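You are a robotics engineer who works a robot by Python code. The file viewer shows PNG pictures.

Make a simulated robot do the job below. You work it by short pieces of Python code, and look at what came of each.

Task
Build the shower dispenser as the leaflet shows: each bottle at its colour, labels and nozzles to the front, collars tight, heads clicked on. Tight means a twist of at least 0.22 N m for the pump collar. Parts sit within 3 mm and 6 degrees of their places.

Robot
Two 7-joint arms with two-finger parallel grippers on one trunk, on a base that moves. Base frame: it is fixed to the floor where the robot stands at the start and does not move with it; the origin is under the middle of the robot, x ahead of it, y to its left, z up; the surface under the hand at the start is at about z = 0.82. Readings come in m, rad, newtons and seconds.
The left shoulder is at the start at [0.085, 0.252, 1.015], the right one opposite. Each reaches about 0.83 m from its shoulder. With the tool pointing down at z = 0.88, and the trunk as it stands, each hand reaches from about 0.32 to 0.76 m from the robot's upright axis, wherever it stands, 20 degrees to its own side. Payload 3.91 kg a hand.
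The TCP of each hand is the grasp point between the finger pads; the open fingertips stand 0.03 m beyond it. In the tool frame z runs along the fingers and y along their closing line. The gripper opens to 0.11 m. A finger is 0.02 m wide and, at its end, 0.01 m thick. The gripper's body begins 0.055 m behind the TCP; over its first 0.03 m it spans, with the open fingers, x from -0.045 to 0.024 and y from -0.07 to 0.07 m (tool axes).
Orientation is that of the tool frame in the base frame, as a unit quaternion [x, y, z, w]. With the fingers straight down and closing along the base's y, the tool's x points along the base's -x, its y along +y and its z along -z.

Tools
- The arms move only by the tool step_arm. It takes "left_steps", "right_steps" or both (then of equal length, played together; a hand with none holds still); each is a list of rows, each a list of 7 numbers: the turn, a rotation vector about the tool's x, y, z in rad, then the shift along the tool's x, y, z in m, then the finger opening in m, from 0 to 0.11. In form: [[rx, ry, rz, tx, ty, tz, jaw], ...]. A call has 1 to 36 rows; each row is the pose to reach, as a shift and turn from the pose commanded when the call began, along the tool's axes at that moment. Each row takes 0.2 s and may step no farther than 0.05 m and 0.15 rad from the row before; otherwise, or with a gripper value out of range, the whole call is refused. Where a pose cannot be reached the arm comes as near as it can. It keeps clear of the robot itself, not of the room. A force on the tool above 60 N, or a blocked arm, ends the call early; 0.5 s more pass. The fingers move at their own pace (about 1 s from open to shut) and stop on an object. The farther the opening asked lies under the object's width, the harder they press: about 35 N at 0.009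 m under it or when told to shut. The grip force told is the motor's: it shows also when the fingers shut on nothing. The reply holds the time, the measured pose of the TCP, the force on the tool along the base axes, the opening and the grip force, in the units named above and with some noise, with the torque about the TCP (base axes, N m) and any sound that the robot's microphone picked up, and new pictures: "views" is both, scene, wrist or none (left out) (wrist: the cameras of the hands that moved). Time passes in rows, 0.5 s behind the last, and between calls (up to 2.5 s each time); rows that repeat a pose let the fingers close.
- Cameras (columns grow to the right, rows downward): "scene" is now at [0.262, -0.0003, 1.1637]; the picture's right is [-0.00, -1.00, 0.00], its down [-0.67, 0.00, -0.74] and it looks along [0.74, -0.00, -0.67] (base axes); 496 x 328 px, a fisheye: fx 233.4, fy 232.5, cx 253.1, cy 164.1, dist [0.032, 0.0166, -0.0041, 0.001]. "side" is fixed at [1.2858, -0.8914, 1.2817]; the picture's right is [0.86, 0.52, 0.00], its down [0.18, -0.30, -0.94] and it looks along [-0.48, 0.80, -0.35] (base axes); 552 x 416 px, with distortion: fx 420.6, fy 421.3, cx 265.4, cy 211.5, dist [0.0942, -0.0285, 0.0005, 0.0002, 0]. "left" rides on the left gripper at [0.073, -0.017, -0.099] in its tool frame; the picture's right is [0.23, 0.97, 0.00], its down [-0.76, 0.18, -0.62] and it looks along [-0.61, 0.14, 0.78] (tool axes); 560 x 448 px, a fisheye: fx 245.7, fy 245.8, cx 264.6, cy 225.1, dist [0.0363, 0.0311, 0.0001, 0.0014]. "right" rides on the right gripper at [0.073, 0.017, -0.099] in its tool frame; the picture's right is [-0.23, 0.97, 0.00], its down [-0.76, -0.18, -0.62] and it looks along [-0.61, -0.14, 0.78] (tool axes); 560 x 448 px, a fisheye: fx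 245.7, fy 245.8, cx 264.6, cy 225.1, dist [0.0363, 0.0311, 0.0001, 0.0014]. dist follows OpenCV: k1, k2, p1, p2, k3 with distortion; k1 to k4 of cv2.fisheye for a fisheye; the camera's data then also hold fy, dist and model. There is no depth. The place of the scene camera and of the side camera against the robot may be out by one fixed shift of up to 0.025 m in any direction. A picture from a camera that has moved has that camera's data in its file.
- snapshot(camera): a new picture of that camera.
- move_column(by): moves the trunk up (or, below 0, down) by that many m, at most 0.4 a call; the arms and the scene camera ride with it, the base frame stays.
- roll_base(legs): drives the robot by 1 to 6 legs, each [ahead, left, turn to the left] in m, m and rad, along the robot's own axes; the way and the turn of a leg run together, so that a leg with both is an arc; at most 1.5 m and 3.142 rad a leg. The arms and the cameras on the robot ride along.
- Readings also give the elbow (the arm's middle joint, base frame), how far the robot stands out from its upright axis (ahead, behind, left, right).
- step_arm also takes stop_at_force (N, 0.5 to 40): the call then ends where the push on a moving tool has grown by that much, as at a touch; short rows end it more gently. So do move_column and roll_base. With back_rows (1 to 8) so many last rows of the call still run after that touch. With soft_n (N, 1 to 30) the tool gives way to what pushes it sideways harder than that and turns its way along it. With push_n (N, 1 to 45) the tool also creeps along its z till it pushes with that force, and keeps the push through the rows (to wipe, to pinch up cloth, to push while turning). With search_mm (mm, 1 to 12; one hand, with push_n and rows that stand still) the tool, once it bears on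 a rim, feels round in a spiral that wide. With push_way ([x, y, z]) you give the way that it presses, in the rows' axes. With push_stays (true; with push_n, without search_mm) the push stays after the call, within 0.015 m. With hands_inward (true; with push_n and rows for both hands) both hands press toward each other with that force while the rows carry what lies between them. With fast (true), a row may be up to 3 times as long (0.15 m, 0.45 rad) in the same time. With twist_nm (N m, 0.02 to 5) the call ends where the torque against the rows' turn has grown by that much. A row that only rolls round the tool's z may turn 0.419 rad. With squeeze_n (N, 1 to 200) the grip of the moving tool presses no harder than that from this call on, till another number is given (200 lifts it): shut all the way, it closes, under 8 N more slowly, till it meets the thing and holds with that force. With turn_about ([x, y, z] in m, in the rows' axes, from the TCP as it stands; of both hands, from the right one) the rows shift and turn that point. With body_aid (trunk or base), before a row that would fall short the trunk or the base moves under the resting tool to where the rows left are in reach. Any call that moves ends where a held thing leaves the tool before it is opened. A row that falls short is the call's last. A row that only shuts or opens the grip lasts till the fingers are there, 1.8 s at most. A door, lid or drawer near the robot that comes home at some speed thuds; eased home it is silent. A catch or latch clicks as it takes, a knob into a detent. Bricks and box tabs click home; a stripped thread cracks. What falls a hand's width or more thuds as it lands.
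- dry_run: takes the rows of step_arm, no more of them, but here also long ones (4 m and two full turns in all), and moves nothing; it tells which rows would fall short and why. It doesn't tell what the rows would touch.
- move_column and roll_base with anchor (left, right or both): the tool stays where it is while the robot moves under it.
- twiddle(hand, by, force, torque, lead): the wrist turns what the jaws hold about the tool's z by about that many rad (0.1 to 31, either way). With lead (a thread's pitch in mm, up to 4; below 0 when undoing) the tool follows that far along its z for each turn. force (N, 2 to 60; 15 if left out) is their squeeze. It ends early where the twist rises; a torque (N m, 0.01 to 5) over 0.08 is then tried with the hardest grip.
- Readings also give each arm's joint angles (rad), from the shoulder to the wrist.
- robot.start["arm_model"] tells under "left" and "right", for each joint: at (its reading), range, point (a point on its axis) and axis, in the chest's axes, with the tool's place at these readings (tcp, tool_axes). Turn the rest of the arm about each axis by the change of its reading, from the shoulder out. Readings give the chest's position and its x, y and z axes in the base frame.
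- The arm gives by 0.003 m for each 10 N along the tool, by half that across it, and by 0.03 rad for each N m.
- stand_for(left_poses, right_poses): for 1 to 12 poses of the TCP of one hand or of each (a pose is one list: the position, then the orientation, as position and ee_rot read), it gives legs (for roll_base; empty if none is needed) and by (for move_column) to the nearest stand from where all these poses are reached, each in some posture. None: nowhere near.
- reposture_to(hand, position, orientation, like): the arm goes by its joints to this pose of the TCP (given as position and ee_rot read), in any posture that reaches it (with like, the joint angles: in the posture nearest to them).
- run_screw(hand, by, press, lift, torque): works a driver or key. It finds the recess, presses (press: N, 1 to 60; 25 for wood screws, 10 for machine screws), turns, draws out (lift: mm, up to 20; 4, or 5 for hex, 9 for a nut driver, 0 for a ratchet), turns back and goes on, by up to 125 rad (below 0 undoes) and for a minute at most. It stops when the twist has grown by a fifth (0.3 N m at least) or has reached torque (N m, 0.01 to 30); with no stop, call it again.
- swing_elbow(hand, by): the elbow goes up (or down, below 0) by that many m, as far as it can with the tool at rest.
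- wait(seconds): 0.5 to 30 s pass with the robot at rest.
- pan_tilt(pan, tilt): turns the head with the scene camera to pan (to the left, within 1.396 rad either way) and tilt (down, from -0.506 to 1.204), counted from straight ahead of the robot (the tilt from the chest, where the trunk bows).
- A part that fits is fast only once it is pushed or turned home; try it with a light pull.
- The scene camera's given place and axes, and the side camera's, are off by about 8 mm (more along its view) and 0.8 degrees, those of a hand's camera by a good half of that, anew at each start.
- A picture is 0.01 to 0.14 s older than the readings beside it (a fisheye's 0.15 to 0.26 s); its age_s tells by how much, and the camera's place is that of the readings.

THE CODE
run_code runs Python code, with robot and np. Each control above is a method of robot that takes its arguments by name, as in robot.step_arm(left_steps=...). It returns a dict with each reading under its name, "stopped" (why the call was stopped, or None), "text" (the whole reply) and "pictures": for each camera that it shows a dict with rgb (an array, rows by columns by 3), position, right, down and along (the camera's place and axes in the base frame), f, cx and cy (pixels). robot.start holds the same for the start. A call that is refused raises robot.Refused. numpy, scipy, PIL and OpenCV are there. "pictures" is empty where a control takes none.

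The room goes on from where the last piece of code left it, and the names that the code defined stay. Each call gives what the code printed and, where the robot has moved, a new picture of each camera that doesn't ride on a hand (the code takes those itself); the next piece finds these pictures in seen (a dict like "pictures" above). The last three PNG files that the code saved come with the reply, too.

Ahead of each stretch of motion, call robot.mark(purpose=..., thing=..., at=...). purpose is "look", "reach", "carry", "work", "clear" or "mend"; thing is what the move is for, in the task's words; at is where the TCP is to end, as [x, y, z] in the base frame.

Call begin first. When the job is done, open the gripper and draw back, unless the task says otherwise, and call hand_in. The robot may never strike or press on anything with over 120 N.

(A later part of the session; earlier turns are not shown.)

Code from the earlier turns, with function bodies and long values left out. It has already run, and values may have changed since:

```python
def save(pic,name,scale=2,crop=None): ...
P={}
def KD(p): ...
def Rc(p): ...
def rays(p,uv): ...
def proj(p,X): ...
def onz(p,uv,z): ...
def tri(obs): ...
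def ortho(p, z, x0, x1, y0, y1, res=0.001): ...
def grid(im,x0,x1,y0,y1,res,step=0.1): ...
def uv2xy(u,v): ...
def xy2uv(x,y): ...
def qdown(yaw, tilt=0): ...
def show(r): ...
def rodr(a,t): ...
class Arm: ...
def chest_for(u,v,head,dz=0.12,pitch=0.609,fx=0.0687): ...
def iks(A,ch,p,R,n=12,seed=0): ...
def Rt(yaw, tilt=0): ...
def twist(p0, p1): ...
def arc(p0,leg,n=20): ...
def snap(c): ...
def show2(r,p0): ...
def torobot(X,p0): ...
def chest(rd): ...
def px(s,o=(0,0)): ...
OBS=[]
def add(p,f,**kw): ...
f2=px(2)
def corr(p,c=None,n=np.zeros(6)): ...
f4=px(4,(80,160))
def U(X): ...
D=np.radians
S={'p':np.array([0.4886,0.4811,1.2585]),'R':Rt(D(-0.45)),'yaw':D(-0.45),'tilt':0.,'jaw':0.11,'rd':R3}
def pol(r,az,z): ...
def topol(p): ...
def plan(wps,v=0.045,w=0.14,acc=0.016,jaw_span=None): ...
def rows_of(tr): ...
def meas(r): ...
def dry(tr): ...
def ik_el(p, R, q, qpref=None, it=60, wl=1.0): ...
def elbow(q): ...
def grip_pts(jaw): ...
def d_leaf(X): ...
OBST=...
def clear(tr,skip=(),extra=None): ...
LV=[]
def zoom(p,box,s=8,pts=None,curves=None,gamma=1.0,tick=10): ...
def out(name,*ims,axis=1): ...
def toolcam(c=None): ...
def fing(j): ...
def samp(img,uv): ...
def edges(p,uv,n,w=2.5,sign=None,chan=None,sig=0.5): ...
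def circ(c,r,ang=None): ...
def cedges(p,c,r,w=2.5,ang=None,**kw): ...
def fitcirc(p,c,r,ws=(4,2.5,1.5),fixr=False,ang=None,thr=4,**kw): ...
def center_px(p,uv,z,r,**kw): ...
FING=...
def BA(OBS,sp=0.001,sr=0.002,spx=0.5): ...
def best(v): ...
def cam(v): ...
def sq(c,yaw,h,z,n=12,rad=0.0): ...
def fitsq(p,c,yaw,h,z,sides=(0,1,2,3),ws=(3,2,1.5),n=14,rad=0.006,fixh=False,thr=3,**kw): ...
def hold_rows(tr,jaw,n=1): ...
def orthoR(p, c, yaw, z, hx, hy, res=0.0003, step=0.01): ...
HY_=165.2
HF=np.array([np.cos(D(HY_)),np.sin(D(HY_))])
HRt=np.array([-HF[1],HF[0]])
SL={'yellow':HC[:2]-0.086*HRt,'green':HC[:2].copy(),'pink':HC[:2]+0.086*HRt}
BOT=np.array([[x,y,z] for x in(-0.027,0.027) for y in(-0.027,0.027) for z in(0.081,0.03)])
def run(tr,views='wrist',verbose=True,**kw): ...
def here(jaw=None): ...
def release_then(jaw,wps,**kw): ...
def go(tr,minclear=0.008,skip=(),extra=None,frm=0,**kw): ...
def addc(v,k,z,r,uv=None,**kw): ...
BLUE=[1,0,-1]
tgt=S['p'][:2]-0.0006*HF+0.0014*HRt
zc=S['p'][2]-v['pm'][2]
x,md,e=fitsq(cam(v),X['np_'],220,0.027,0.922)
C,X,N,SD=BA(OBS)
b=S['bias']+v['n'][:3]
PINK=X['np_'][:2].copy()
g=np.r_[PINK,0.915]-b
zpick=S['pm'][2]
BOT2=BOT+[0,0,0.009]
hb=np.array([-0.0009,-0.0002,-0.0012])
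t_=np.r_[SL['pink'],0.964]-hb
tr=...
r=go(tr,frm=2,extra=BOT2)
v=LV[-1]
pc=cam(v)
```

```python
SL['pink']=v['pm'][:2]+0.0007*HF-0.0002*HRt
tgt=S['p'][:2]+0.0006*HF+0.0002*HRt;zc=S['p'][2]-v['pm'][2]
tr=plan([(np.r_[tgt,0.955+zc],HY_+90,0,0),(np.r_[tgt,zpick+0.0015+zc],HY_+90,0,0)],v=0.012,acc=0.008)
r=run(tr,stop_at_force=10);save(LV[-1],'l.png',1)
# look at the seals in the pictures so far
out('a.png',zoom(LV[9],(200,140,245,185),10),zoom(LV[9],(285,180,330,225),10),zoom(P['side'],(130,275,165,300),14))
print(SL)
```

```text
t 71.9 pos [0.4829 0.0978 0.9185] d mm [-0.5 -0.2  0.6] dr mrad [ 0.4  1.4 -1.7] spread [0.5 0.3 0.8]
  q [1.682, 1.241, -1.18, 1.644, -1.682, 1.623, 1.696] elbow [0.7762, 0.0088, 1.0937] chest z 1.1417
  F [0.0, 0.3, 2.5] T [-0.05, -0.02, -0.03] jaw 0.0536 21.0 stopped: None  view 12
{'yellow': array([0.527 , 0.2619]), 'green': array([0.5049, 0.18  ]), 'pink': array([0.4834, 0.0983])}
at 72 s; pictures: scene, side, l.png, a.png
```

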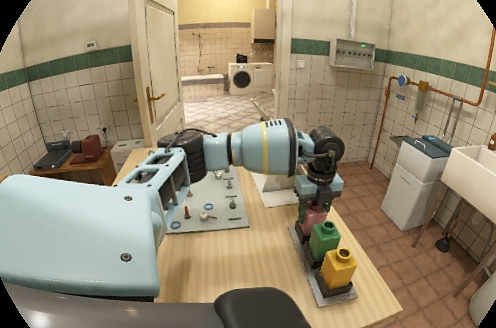

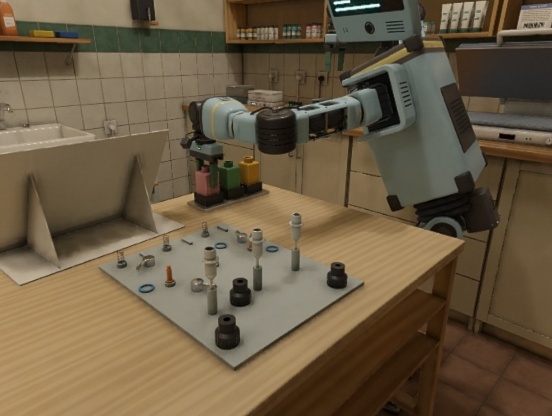

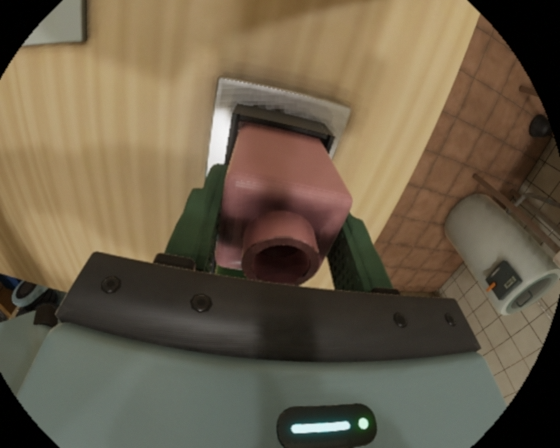

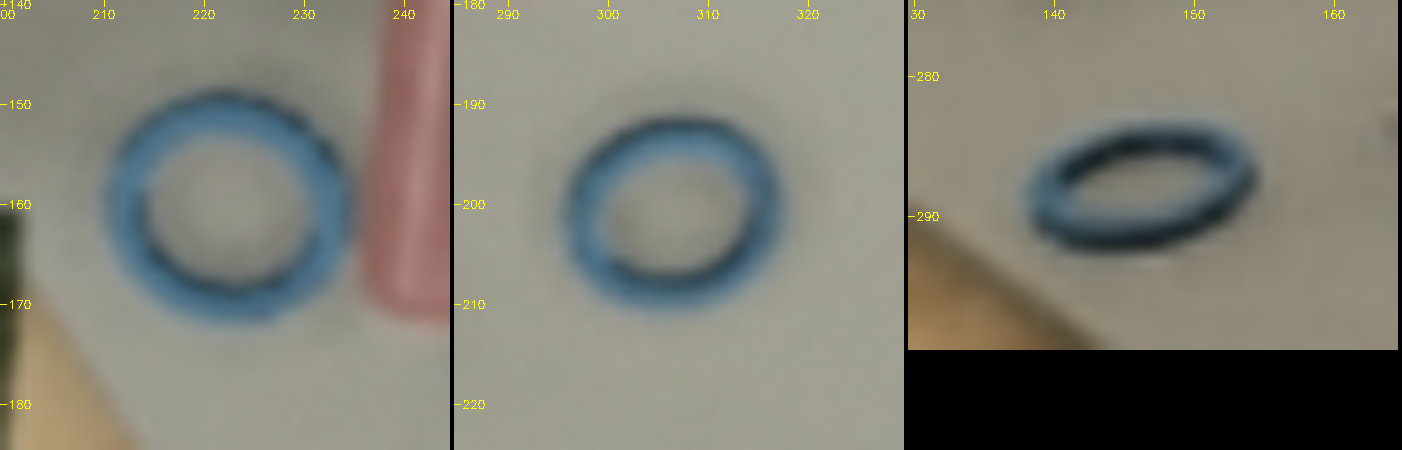

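```python
add(LV[5],f2,k3=(398,76),k2=(443,302),k1=(478,465),h3=(631,84),h2=(325,156),h1=(556,452),z3=(595,12),z2=(282,204),z1=(610,462),g2=(715,226))
add(LV[9],f2,k3=(888,245),k2=(709,303),k1=(518,373),h2=(810,158),h3=(851,376),h1=(529,422),z2=(757,105),z3=(893,345),z1=(533,466),g1=(635,509),g3=(914,411),g2=(783,462))
add(LV[0],f2,k3=(153,330),k2=(144,159),h2=(235,291),h3=(62,268),g3=(22,323))
add(P['side'],f4,g3=(162,368),g2=(343,302),k3=(354,424),h3=(277,390),h2=(468,484),z3=(230,432),p3=(519,354),g1=(497,252))
add(LV[5],f2,p3=(12,190))
C,X,N,SD=BA(OBS);CAL=C;print(C['left'])
for k,w in X.items():
    if k[0] in 'khzgpcs' and len(k)==2: print(k,w,topol(w))
for i in '123':
    d=X['z'+i]-X['h'+i];print('nozzle',i,np.degrees(np.arctan2(d[1],d[0])),np.linalg.norm(d[:2]))
for i in '123':
    OBST['k'+i]=(X['k'+i][:2],0.011,X['k'+i][2]+0.002);OBST['h'+i]=(X['h'+i][:2],0.013,X['h'+i][2]+0.002);OBST['z'+i]=(X['z'+i][:2],0.008,X['h'+i][2]+0.002)
    OBST['g'+i]=(X['g'+i][:2],0.011,X['g'+i][2]+0.002);OBST['c'+i]=(X['c'+i][:2],0.021,0.871);OBST['p'+i]=(X['p'+i][:2],0.015,0.957)
OBST['pink']=(SL['pink'],0.038,0.946)
for s in('s1','s2'):
  for y in (200,230,255,280,310):
    print(s,y,{k:a[0] for k,a in clear([(np.r_[X[s][:2],0.8555],Rt(D(y)),0.046,0,0)]).items()})
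```

```text
rms px 0.4293606328110705 max 4.006631598161448 finger [ 0.0003  0.0007 -0.0003] res [ 0.1 -0.   0.3  0.2 -0.1 -0.6 -0.5  1.1  0.5  0.2  0.2 -0.2 -0.2 -0.6]
[-0.0054 -0.0021  0.0075 -0.0055 -0.0061  0.0091  0.      0.      0.    ]
c1 [ 1.0229 -0.158   0.8688] (np.float64(0.486), np.float64(283.3))
c2 [ 0.8888 -0.315   0.87  ] (np.float64(0.63), np.float64(268.0))
c3 [ 0.9394 -0.4257  0.8687] (np.float64(0.741), np.float64(272.2))
g1 [ 0.6382 -0.1117  0.8615] (np.float64(0.506), np.float64(237.4))
g2 [ 0.6102 -0.2234  0.8634] (np.float64(0.616), np.float64(240.8))
g3 [ 0.584  -0.3351  0.8601] (np.float64(0.728), np.float64(243.3))
h1 [ 0.7377 -0.0877  0.8381] (np.float64(0.438), np.float64(246.7))
h2 [ 0.789  -0.3235  0.8427] (np.float64(0.65), np.float64(259.2))
h3 [ 0.6303 -0.3     0.8407] (np.float64(0.676), np.float64(245.5))
k1 [ 0.7843 -0.1156  0.8644] (np.float64(0.449), np.float64(253.6))
k2 [ 0.757  -0.2287  0.8667] (np.float64(0.565), np.float64(254.2))
k3 [ 0.7306 -0.3398  0.8681] (np.float64(0.679), np.float64(254.6))
p1 [ 0.9209 -0.1481  0.9557] (np.float64(0.463), np.float64(271.2))
p2 [ 0.8939 -0.2606  0.9564] (np.float64(0.576), np.float64(268.3))
p3 [ 0.8675 -0.3738  0.9555] (np.float64(0.69), np.float64(266.4))
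s1 [ 0.8271 -0.0899  0.8299] (np.float64(0.413), np.float64(258.3))
s2 [ 0.7092 -0.1407  0.8297] (np.float64(0.498), np.float64(246.1))
s3 [ 0.7021 -0.3767  0.8289] (np.float64(0.722), np.float64(253.2))
z1 [ 0.7032 -0.0647  0.8369] (np.float64(0.433), np.float64(241.3))
z2 [ 0.8287 -0.312   0.8353] (np.float64(0.632), np.float64(262.5))
z3 [ 0.636  -0.3392  0.839 ] (np.float64(0.709), np.float64(247.2))
nozzle 1 146.2548139914535 0.04149785005197551
nozzle 2 16.137733481880673 0.04136138743727162
nozzle 3 -81.65140623144977 0.03959699077265226
s1 200 {'tray': -0.0, 'p1': 0.014, 'k1': 0.03, 'h1': 0.06, 'p2': 0.094}
s1 230 {'tray': -0.0, 'p1': 0.024, 'k1': 0.027, 'h1': 0.046, 'z1': 0.081}
s1 255 {'tray': -0.0, 'k1': 0.015, 'p1': 0.021, 'h1': 0.041, 'z1': 0.08}
s1 280 {'tray': -0.0, 'k1': 0.0, 'p1': 0.02, 'h1': 0.041, 'p2': 0.064}
s1 310 {'tray': -0.0, 'k1': 0.0, 'p1': 0.002, 'h1': 0.047, 'k2': 0.082}
s2 200 {'tray': -0.0, 'h1': 0.023, 'z1': 0.034, 'g1': 0.037, 'k2': 0.045}
s2 230 {'tray': -0.0, 'g1': 0.022, 'h1': 0.037, 'z1': 0.041, 'k2': 0.045}
s2 255 {'tray': -0.0, 'g1': 0.022, 'k1': 0.03, 'h1': 0.036, 'z1': 0.054}
s2 280 {'tray': -0.0, 'k1': 0.024, 'h1': 0.024, 'g1': 0.027, 'k2': 0.058}
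s2 310 {'tray': -0.0, 'h1': 0.013, 'k1': 0.025, 'z1': 0.045, 'g1': 0.047}
at 72 s; pictures: none, as the robot has not moved
```

```python
tb=np.array([-0.0014,-0.0014,-0.0016]);s=X['s1'][:2]
tr=release_then(0.072,[(np.r_[tgt,0.99],HY_+90,0,0.07),(pol(0.43,225,1.0),245,0,0.055),(np.r_[s+[-0.03,0.015],0.95],232,0,0.046),(np.r_[s,0.895]-tb,230,0,0.046)])
robot.mark(purpose="reach",thing="seal",at=[*map(float,s),0.856])
r=go(tr,frm=5);v=LV[-1];save(v,'l.png',2)
c,rr=addc(v,'s1',0.828,0.016,sign=1,chan=BLUE)
```

```text
16 rows; every row is in reach {'p1': (0.024, 10), 'pink': (0.025, 0), 'k1': (0.029, 10), 'leaf': (0.031, 0), 'tray': (0.041, 10)}
t 75.8 pos [ 0.8277 -0.0896  0.8949] d mm [-0.8 -1.1 -1.7] dr mrad [2.  3.4 2.2] spread [0.3 1.2 0.4]
  q [1.827, 2.269, -1.658, 1.93, -1.525, 1.281, 0.532] elbow [1.0972, 0.0375, 1.1696] chest z 1.1416
  F [0.5, -0.6, 0.3] T [-0.01, 0.0, 0.01] jaw 0.0462 0.0 stopped: None  view 13
s1 [273.07 164.22] [ 0.8281 -0.0885  0.828 ] r 0.0157 res 0.13 48
at 76 s; pictures: scene, side, l.png
```

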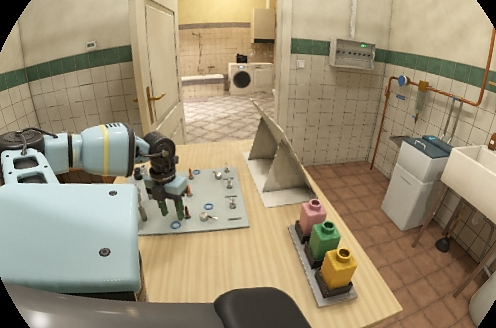

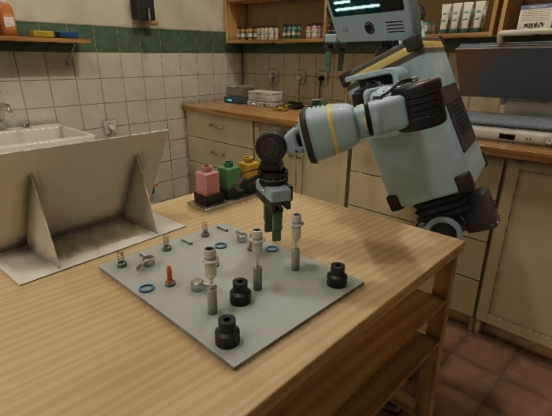

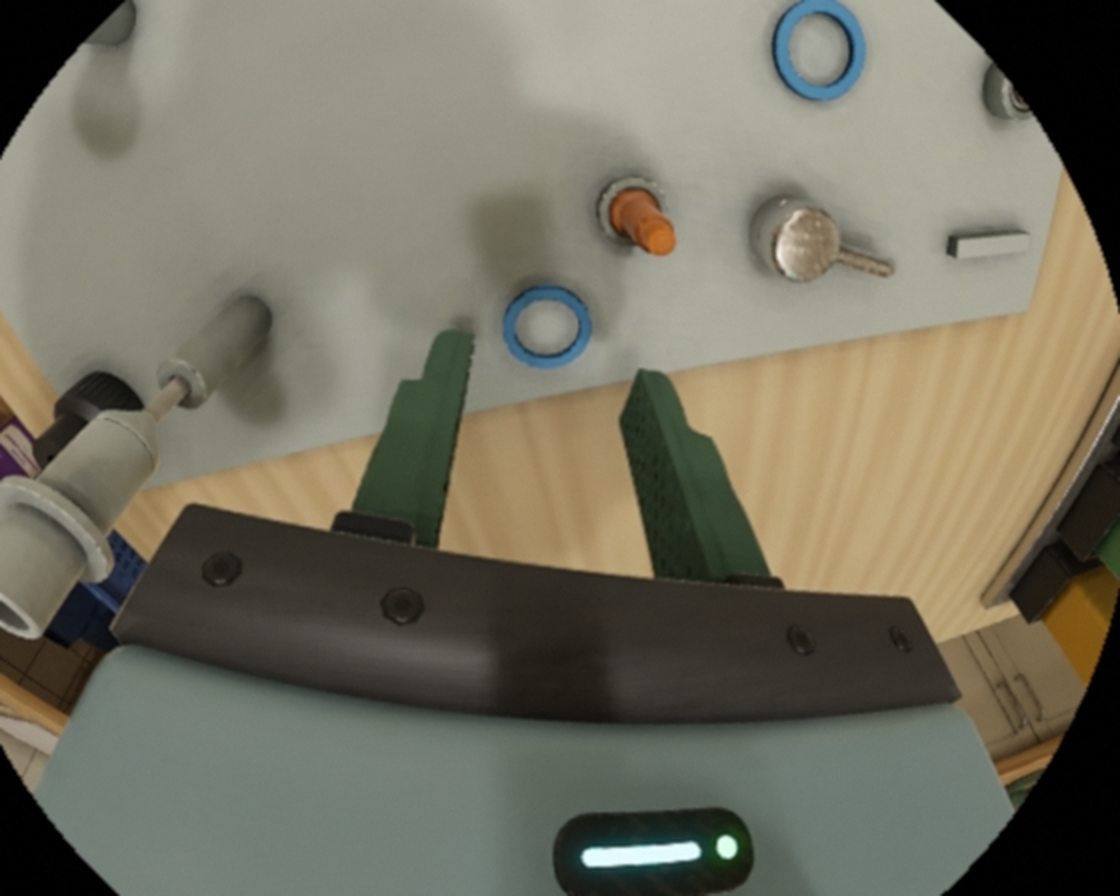

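```python
def line_rows(p0,p1,step,y=None,t=None,jaw=None):
    n=max(1,int(np.ceil(np.linalg.norm(np.array(p1)-p0)/step-1e-6)));y=S['yaw'] if y is None else D(y);t=S['tilt'] if t is None else D(t);jaw=S['jaw'] if jaw is None else jaw
    return [(np.array(p0)+(np.array(p1)-p0)*(i+1)/n,Rt(y,t),jaw,y,t) for i in range(n)]
b=S['bias'].copy();g=np.r_[0.8279,-0.0888,0.860]-b
tr=plan([(g,230,0,0.046)],v=0.012,acc=0.008)+line_rows(g,g-[0,0,0.008],0.001)
r=run(tr,stop_at_force=2.5);v=LV[-1];save(v,'l.png',2);print(S['p'])
```

```text
t 78.7 pos [ 0.8272 -0.089   0.8595] d mm [-1.5 -1.2  5.8] dr mrad [0.9 3.4 1.8] spread [0.2 0.3 0.1]
  q [1.848, 2.236, -1.773, 1.908, -1.571, 1.19, 0.543] elbow [1.0898, 0.0312, 1.1594] chest z 1.1421
  F [-0.7, -0.3, -0.2] T [0.01, 0.03, 0.01] jaw 0.0462 0.0 stopped: stopped in row 9 (left hand): the force on the tool changed by as much as was asked; the commanded pose now lies on the row's line, as far along as the tool got  view 14
[ 0.8287 -0.0877  0.8612]
at 79 s; pictures: scene, side, l.png
```

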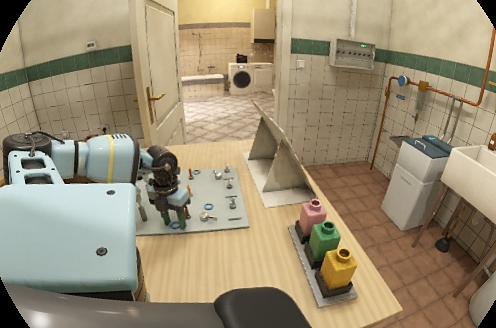

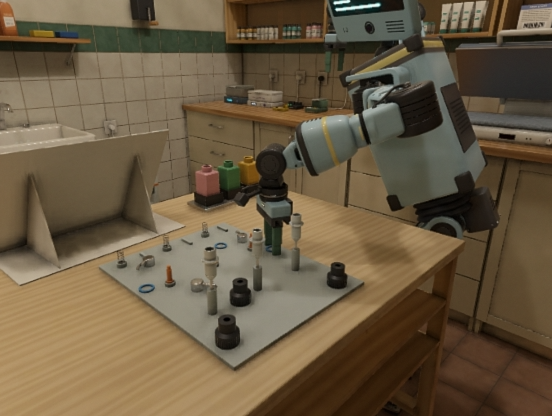

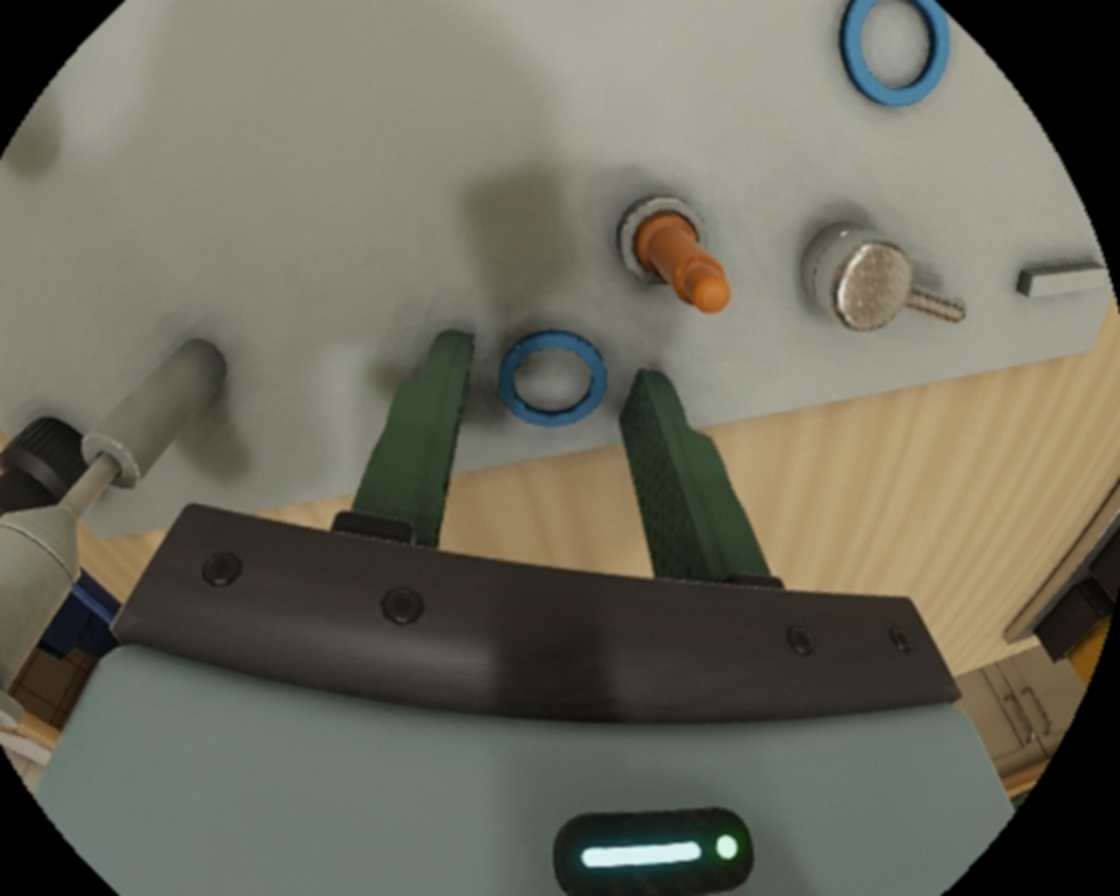

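```python
ZT=0.8595
r=run([here(0.0),here(0.0)],squeeze_n=8);v=LV[-1]
out('a.png',zoom(LV[-2],(225,150,335,230),6),zoom(v,(225,150,335,230),6))
```

```text
t 80.7 pos [ 0.8271 -0.0887  0.8594] d mm [-1.7 -1.  -1.8] dr mrad [-0.2  2.5 -3.6] spread [0.6 0.4 0.3]
  q [1.845, 2.236, -1.772, 1.909, -1.571, 1.19, 0.539] elbow [1.0859, 0.034, 1.1637] chest z 1.1421
  F [-0.2, 0.4, 1.1] T [-0.01, 0.02, -0.03] jaw 0.0285 9.5 stopped: None {'left_mean force': [0.23, 0.18, -0.08]} view 15
at 81 s; pictures: scene, side, a.png
```

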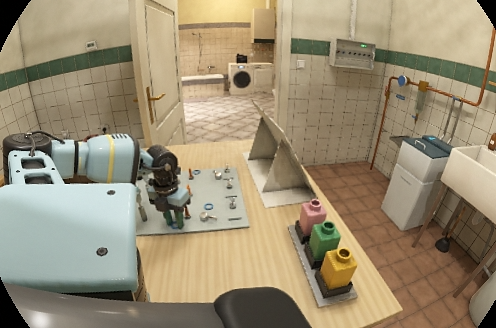

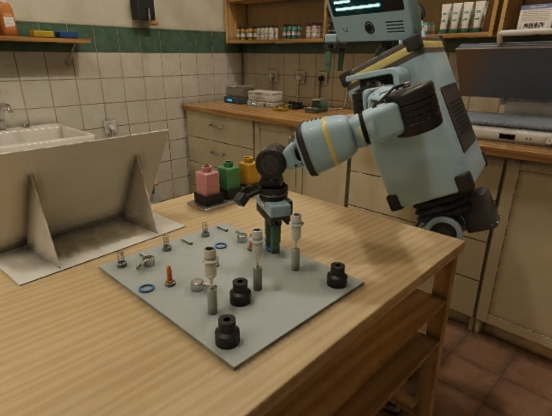

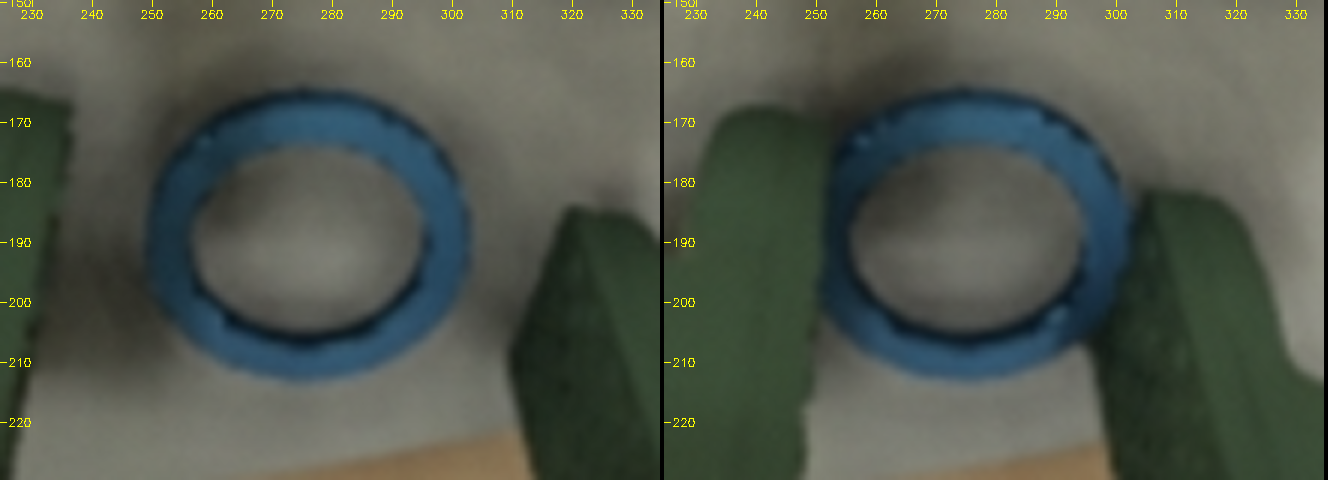

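```python
hb=np.array([-0.0009,-0.0003,-0.0013]);p0_=S['p'].copy();t_=np.r_[SL['yellow'],0.988]-hb
tr=plan([(p0_+[0,0,0.05],230,0,0),(pol(0.385,240,0.985),222,0,0),(pol(0.37,208,1.01),206,0,0),(t_+[0,0,0.012],200,0,0),(t_,200,0,0)])
robot.mark(purpose="carry",thing="seal",at=[*map(float,SL['yellow']),0.976])
r=go(tr,frm=1);v=LV[-1];save(v,'l.png',2)
out('a.png',zoom(v,(225,130,335,230),9))
```

```text
17 rows; every row is in reach {'yellow': (0.013, 15), 'p1': (0.024, 0), 'k1': (0.029, 0), 'green': (0.033, 11), 'tray': (0.037, 0)}
t 84.4 pos [0.5272 0.2626 0.9866] d mm [-0.7  0.4 -2.7] dr mrad [-2.   0.1 -1.5] spread [0.3 0.3 0.7]
  q [1.827, 1.066, -1.161, 2.03, -1.571, 1.813, 1.299] elbow [0.7263, 0.0393, 1.1056] chest z 1.1411
  F [0.5, -0.3, 0.3] T [-0.01, 0.02, 0.0] jaw 0.0285 9.7 stopped: None  view 16
at 84 s; pictures: scene, side, l.png, a.png
```

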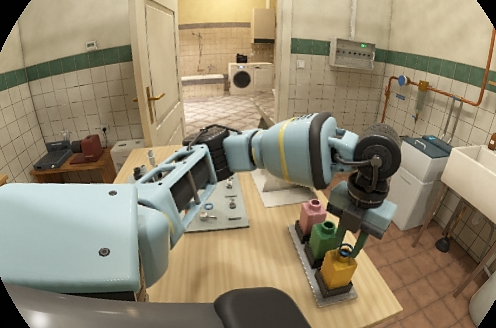

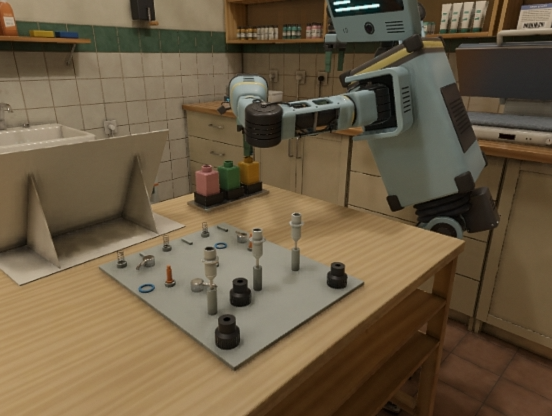

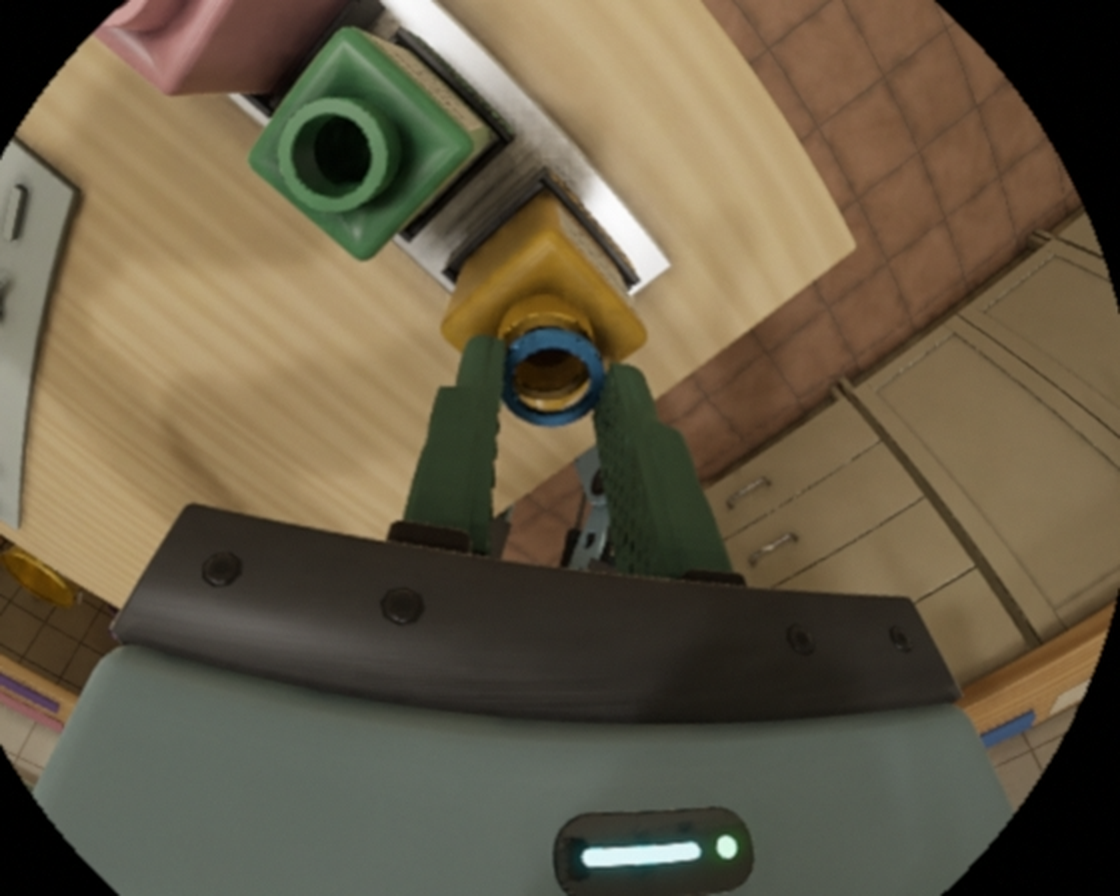

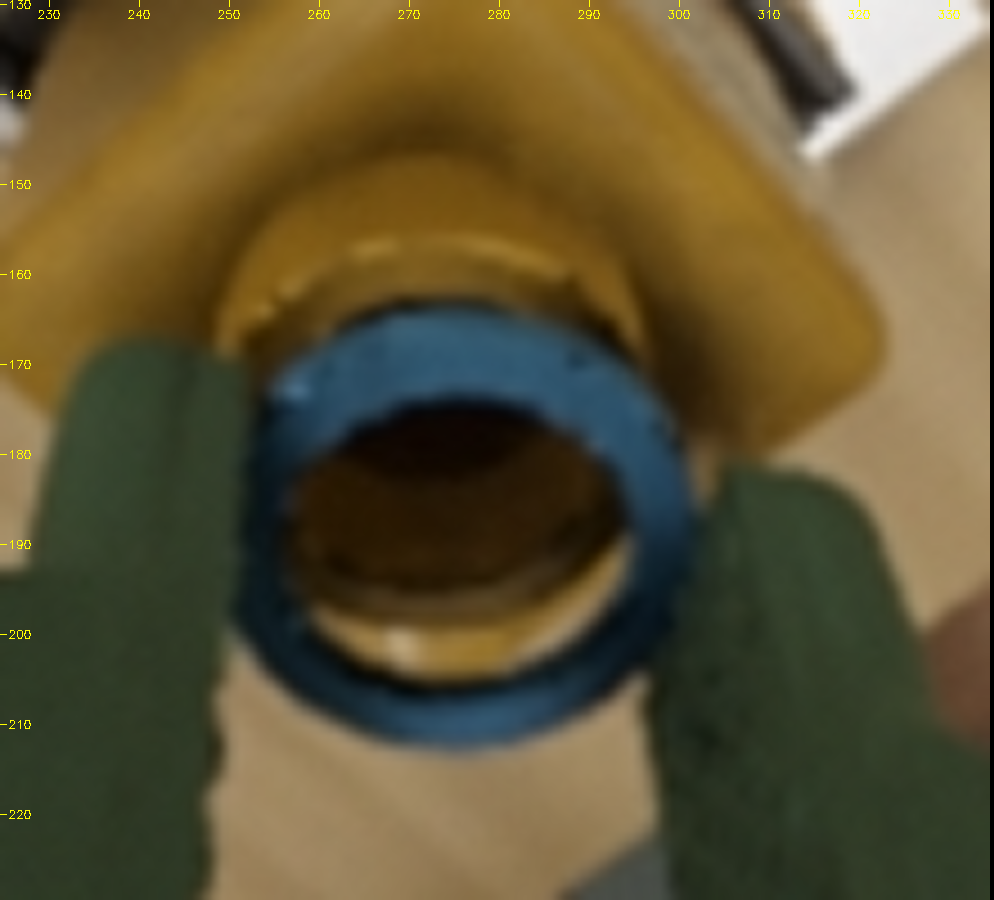

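```python
v=LV[16]
for i,a in((7,None),(16,None),(8,None)):
    pc=cam(LV[i]);c,r_,md,e=fitcirc(pc,np.r_[SL['green'],0.945],0.0111,sign=1);c2,r2,md2,e2=fitcirc(pc,c,0.0153,ws=(2,1.5));print(i,c,r_,md,c2,r2,md2,len(e))
    OBS.append((LV[i],'Ng',proj(pc,c)[0]))
    if i==16: E16=[e,e2]
add(v,f2,hNL=(670,265),TNL=(856,245),tNL=(80,190))
add(LV[11],f2,hFR=(459,146),hNR=(669,191),tNL=(236,81))
add(LV[2],f2,hNR=(735,10))
for i in(13,14):
    addc(LV[i],'s2',0.830,0.0157,sign=1,chan=BLUE)
addc(LV[14],'s1',0.830,0.0157,sign=1,chan=BLUE)
add(LV[13],f2,k1=(657,236),h1=(805,243),z1=(890,268),tNL=(1027,312));add(LV[14],f2,k1=(710,292),h1=(873,285),z1=(962,312),tNL=(1088,351))
FING+=[(0.0462,-1,1,(236.6,166.8)),(0.0462,1,1,(320.0,184.0)),(0.0462,1,-1,(309.6,208.7))]
C,X,N,SD=BA(OBS);CAL=C;print(C['left'],v['n'],toolcam()['position']);print({k:X[k] for k in('Ng','s1','s2','k1','h1','tNL','hNR','hFR')})
pc=cam(v);zn=X['Ng'][2]
out('a.png',orthoR(pc,v['pm'],200,zn,0.025,0.025,0.0001,0.005),orthoR(pc,v['pm'],200,v['pm'][2]-0.028,0.025,0.025,0.0001,0.005))
```

```text
7 [0.5046 0.1787 0.945 ] 0.011358377806927354 0.22465646127565148 [0.5046 0.1789 0.945 ] 0.015204667126447522 0.23742995204537096 38
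16 [0.505  0.1793 0.945 ] 0.011247499327493748 0.13900705346346232 [0.505  0.1795 0.945 ] 0.015217879528653782 0.18576735089205984 48
8 [0.5053 0.1795 0.945 ] 0.010795367929632238 0.13585609086061232 [0.5053 0.1794 0.945 ] 0.014979426321965963 0.2053801189524584 29
s2 [410.12  24.33] [ 0.7102 -0.1402  0.83  ] r 0.0156 res 0.11 39
s2 [449.12  20.33] [ 0.7082 -0.1395  0.83  ] r 0.0158 res 0.16 33
s1 [275.93 190.49] [ 0.827  -0.0883  0.83  ] r 0.0157 res 0.21 48
rms px 0.4829768078479796 max 4.312029222973791 finger [ 0.0003  0.0011 -0.0003] res [ 0.2 -0.1  0.2  0.1 -0.  -1.  -0.3  0.6  0.4  0.1  0.3 -0.3 -0.1 -1.  -0.2  0.3 -0.3  0.1  0.   1. ]
[-0.0052 -0.0018  0.0064 -0.006  -0.0076  0.0085 -0.      0.      0.    ] [-0.0001 -0.0001  0.0009 -0.0005 -0.0003 -0.0006] [ 0.0693 -0.0215 -0.0929]
{'Ng': array([0.5049, 0.1786, 0.9459]), 's1': array([ 0.8274, -0.0894,  0.83  ]), 's2': array([ 0.7093, -0.1404,  0.8297]), 'k1': array([ 0.7847, -0.1154,  0.8673]), 'h1': array([ 0.7371, -0.0874,  0.8427]), 'tNL': array([ 0.6193, -0.0076,  0.8251]), 'hNR': array([0.4245, 0.0629, 0.8276]), 'hFR': array([0.5178, 0.0389, 0.8313])}
at 84 s; pictures: a.png
```

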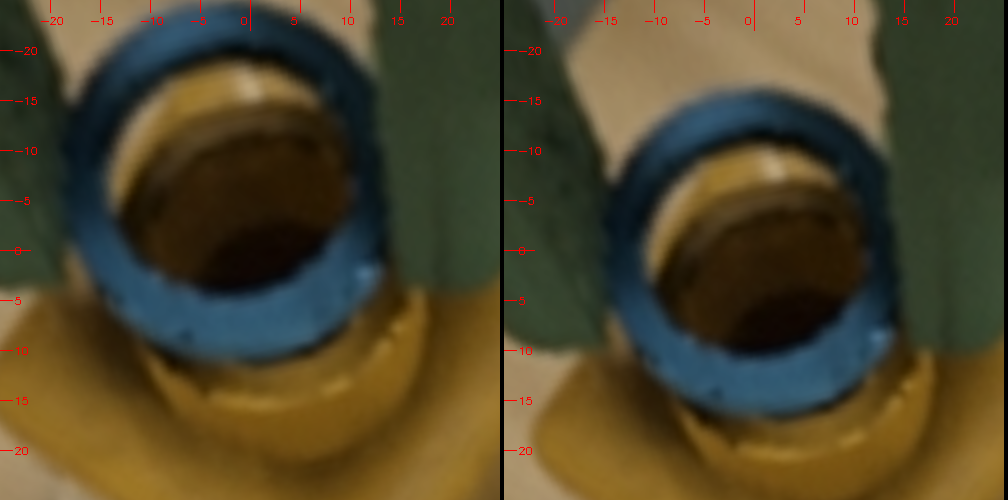

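```python
def fr(yaw): f=np.array([np.cos(D(yaw)),np.sin(D(yaw))]);return f,np.array([-f[1],f[0]])
f_,r_=fr(200);NK={'green':X['Ng'][:2].copy(),'yellow':v['pm'][:2]+0.00055*f_+0.0013*r_}
tgt=S['p'][:2]+0.0002*f_+0.0013*r_;zc=S['p'][2]-v['pm'][2]-v['n'][2]
g=np.r_[tgt,0.980+zc]
tr=plan([(g,200,0,0)],v=0.005,acc=0.005)+line_rows(g,g-[0,0,0.007],0.0008)
r=run(tr,stop_at_force=2.0);v=LV[-1]
out('a.png',zoom(v,(225,130,335,230),8))
```

```text
t 86.3 pos [0.5281 0.2614 0.978 ] d mm [0.  0.5 3.2] dr mrad [-2.4  0.5 -2.7] spread [0.3 0.5 0.5]
  q [1.81, 1.073, -1.166, 2.035, -1.587, 1.798, 1.292] elbow [0.7279, 0.0386, 1.1] chest z 1.1411
  F [0.2, 0.2, -0.4] T [-0.02, 0.03, 0.0] jaw 0.0285 9.6 stopped: stopped in row 7 (left hand): the force on the tool changed by as much as was asked; the commanded pose now lies on the row's line, as far along as the tool got  view 17
at 86 s; pictures: scene, side, a.png
```

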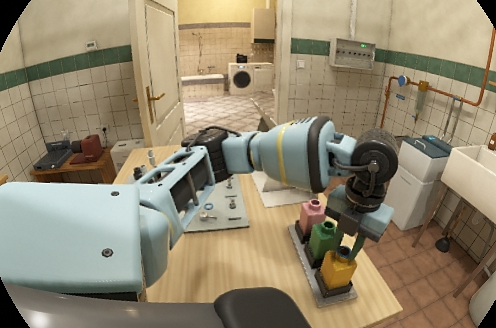

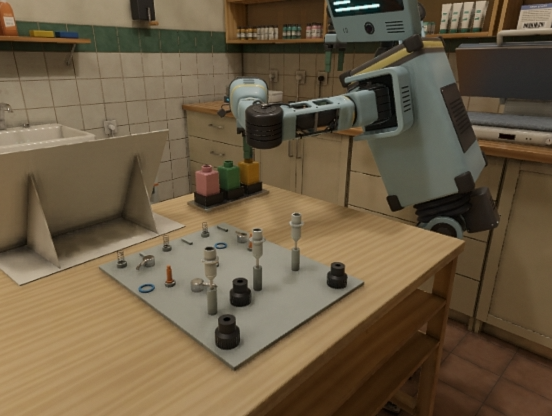

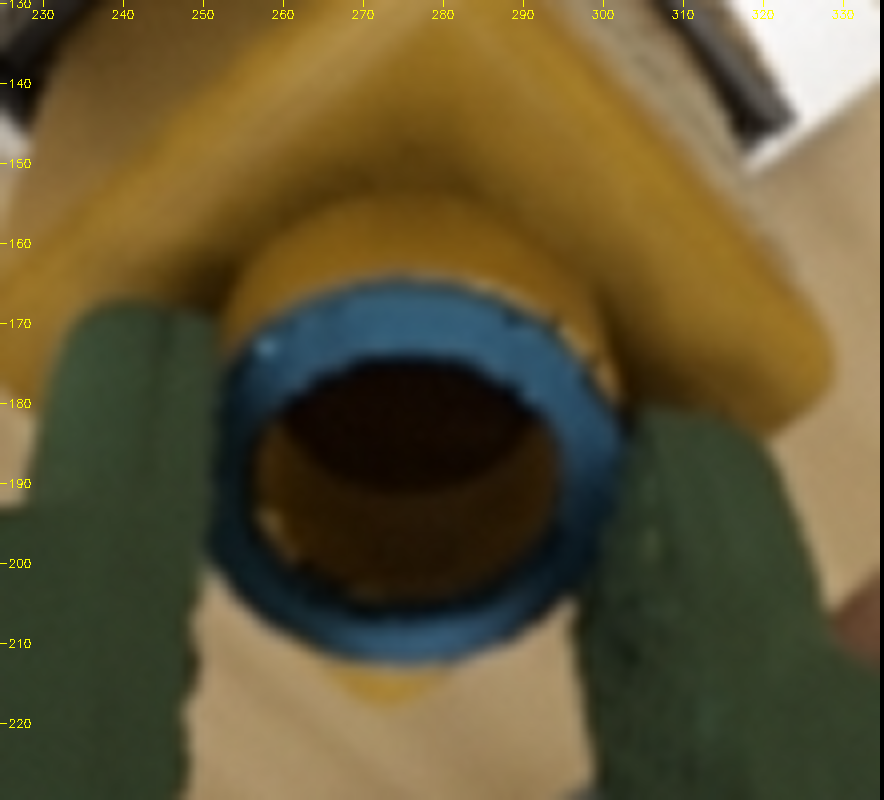

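```python
def touch(dz_fast,dz_slow,step=0.001,force=2.5,dxy=(0,0),**kw):
    g=S['p']+np.r_[dxy,-dz_fast];y,t=np.degrees(S['yaw']),np.degrees(S['tilt'])
    tr=plan([(g,y,t,S['jaw'])],v=0.005,acc=0.005)+line_rows(g,g-[0,0,dz_slow],step)
    return run(tr,stop_at_force=force,**kw)
OBST['yellow']=(SL['yellow'],0.03,0.951)
p0_=S['p'].copy();s=X['s2'][:2];tb=np.array([-0.0014,-0.0012,-0.0017])
tr=release_then(0.042,[(p0_+[0,0,0.03],200,0,0.044),(pol(0.39,210,1.015),218,0,0.046),(pol(0.46,236,0.965),242,0,0.046),(np.r_[s,0.905]-tb,250,0,0.046),(np.r_[s,0.872]-tb,250,0,0.046)])
robot.mark(purpose="reach",thing="seal",at=[*map(float,s),ZT])
r=go(tr,frm=3);v=LV[-1];save(v,'l.png',2)
c,rr=addc(v,'s2',0.830,0.0157,sign=1,chan=BLUE);print(c[:2]-v['pm'][:2])
out('a.png',zoom(snap('scene'),(290,190,370,300),7))
```

```text
17 rows; every row is in reach {'tray': (0.018, 13), 'g1': (0.032, 13), 'yellow': (0.033, 0), 'k1': (0.035, 13), 'h1': (0.037, 13)}
t 90.3 pos [ 0.7093 -0.1402  0.8719] d mm [-1.4 -1.1 -1.8] dr mrad [-0.3  2.1 -4. ] spread [0.1 0.6 0.3]
  q [1.651, 1.876, -1.532, 1.541, -1.436, 1.234, 0.869] elbow [0.9731, -0.0109, 1.1598] chest z 1.14
  F [-0.3, 0.6, -0.6] T [-0.04, 0.01, 0.02] jaw 0.0457 0.0 stopped: None  view 18
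s2 [274.29 180.07] [ 0.7094 -0.1398  0.83  ] r 0.0155 res 0.18 48
[0.0001 0.0005]
at 90 s; pictures: scene, side, l.png, a.png
```

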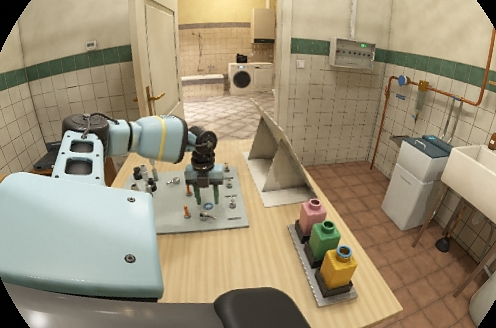

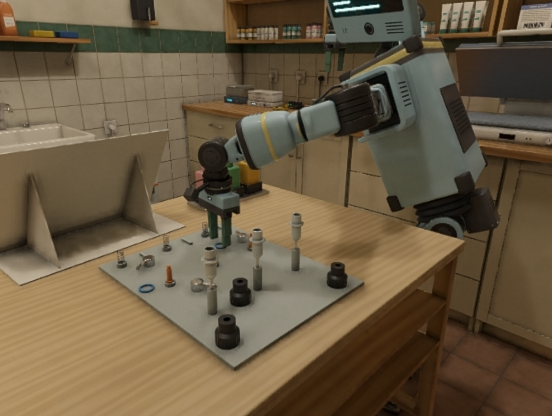

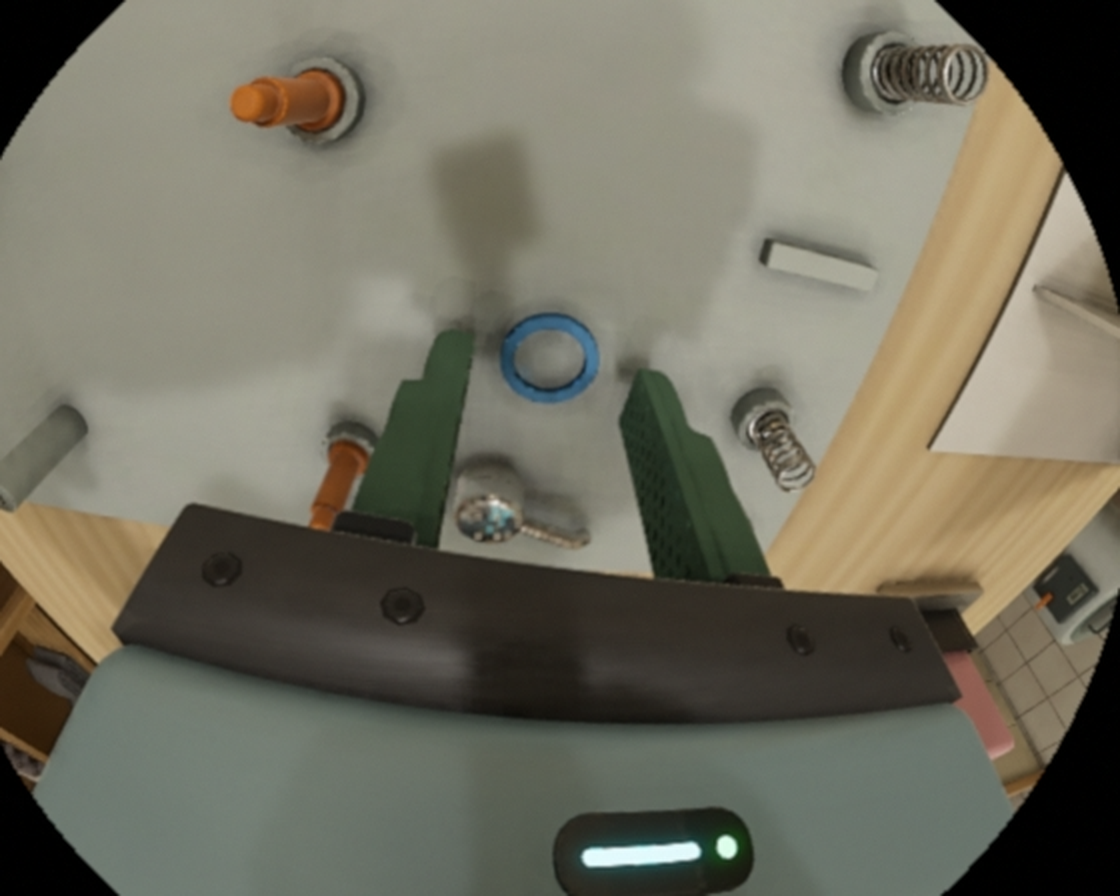

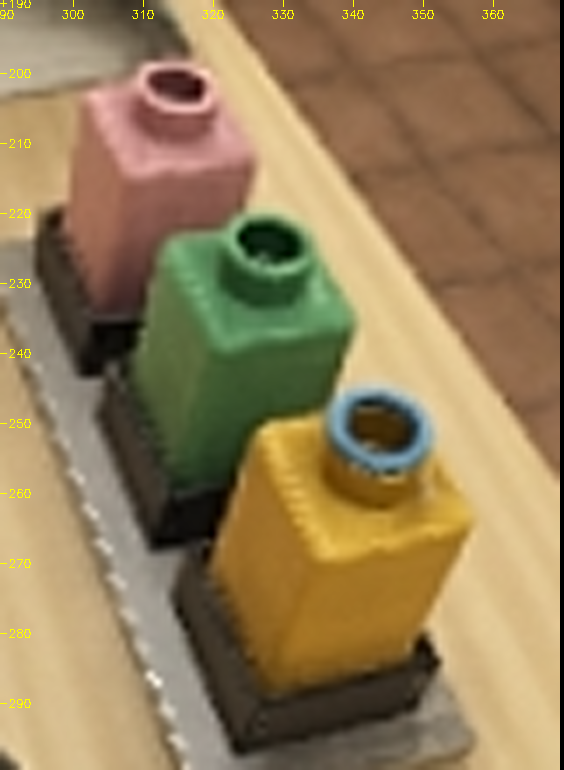

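```python
add(v,f2,k2=(251,104),h1=(487,518),z1=(584,541),g2=(961,74),g1=(795,471))
r=touch(0.0105,0.006,dxy=(0.0001,0.0003));assert r['stopped']
r=run([here(0.0),here(0.0)],squeeze_n=8);save(LV[-1],'b.png',4,(225,130,335,230))
assert 0.026<r['left_gripper_width']<0.032
hb=np.array([-0.0005,0.0,-0.002]);p0_=S['p'].copy();t_=np.r_[NK['green'],0.988]-hb
tr=plan([(p0_+[0,0,0.05],250,0,0),(pol(0.45,236,0.975),240,0,0),(pol(0.42,212,1.008),216,0,0),(t_+[0,0,0.012],210,0,0),(t_,210,0,0)])
robot.mark(purpose="carry",thing="seal",at=[*map(float,NK['green']),0.977])
r=go(tr,frm=1);v=LV[-1];save(v,'l.png',2)
pc=cam(v);out('a.png',orthoR(pc,v['pm'],210,0.946,0.025,0.025,0.0001,0.005),orthoR(pc,v['pm'],210,v['pm'][2]-0.028,0.025,0.025,0.0001,0.005))
```

```text
t 92.6 pos [ 0.7089 -0.1393  0.8591] d mm [-1.9 -0.4  1.9] dr mrad [-1.   1.6 -2.9] spread [0.6 0.6 0.5]
  q [1.637, 1.866, -1.557, 1.538, -1.433, 1.194, 0.873] elbow [0.9698, -0.0129, 1.1588] chest z 1.14
  F [-0.6, 0.5, 1.0] T [0.02, 0.0, 0.0] jaw 0.0457 0.0 stopped: stopped in row 9 (left hand): the force on the tool changed by as much as was asked; the commanded pose now lies on the row's line, as far along as the tool got  view 19
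t 94.2 pos [ 0.709  -0.1394  0.8592] d mm [-1.7 -0.5 -1.8] dr mrad [-1.   1.7 -2.9] spread [0.5 0.6 0.4]
  q [1.637, 1.866, -1.557, 1.538, -1.433, 1.194, 0.873] elbow [0.9698, -0.0129, 1.1588] chest z 1.14
  F [0.2, -0.3, 0.3] T [0.02, -0.03, 0.01] jaw 0.0303 6.2 stopped: None {'left_mean force': [0.05, 0.05, 0.04]} view 20
14 rows; every row is in reach {'green': (0.014, 12), 'pink': (0.033, 8), 'leaf': (0.04, 6), 'tray': (0.04, 0), 'yellow': (0.043, 12)}
t 97.3 pos [0.5053 0.1793 0.9887] d mm [-0.   0.7 -1.3] dr mrad [-1.1  2.5 -5.1] spread [0.6 0.6 0.3]
  q [1.775, 1.178, -1.084, 1.869, -1.606, 1.822, 1.189] elbow [0.7584, 0.0192, 1.1031] chest z 1.1397
  F [1.9, 0.4, 0.2] T [0.01, -0.02, 0.01] jaw 0.0303 5.8 stopped: None  view 21
at 97 s; pictures: scene, side, b.png, l.png, a.png
```

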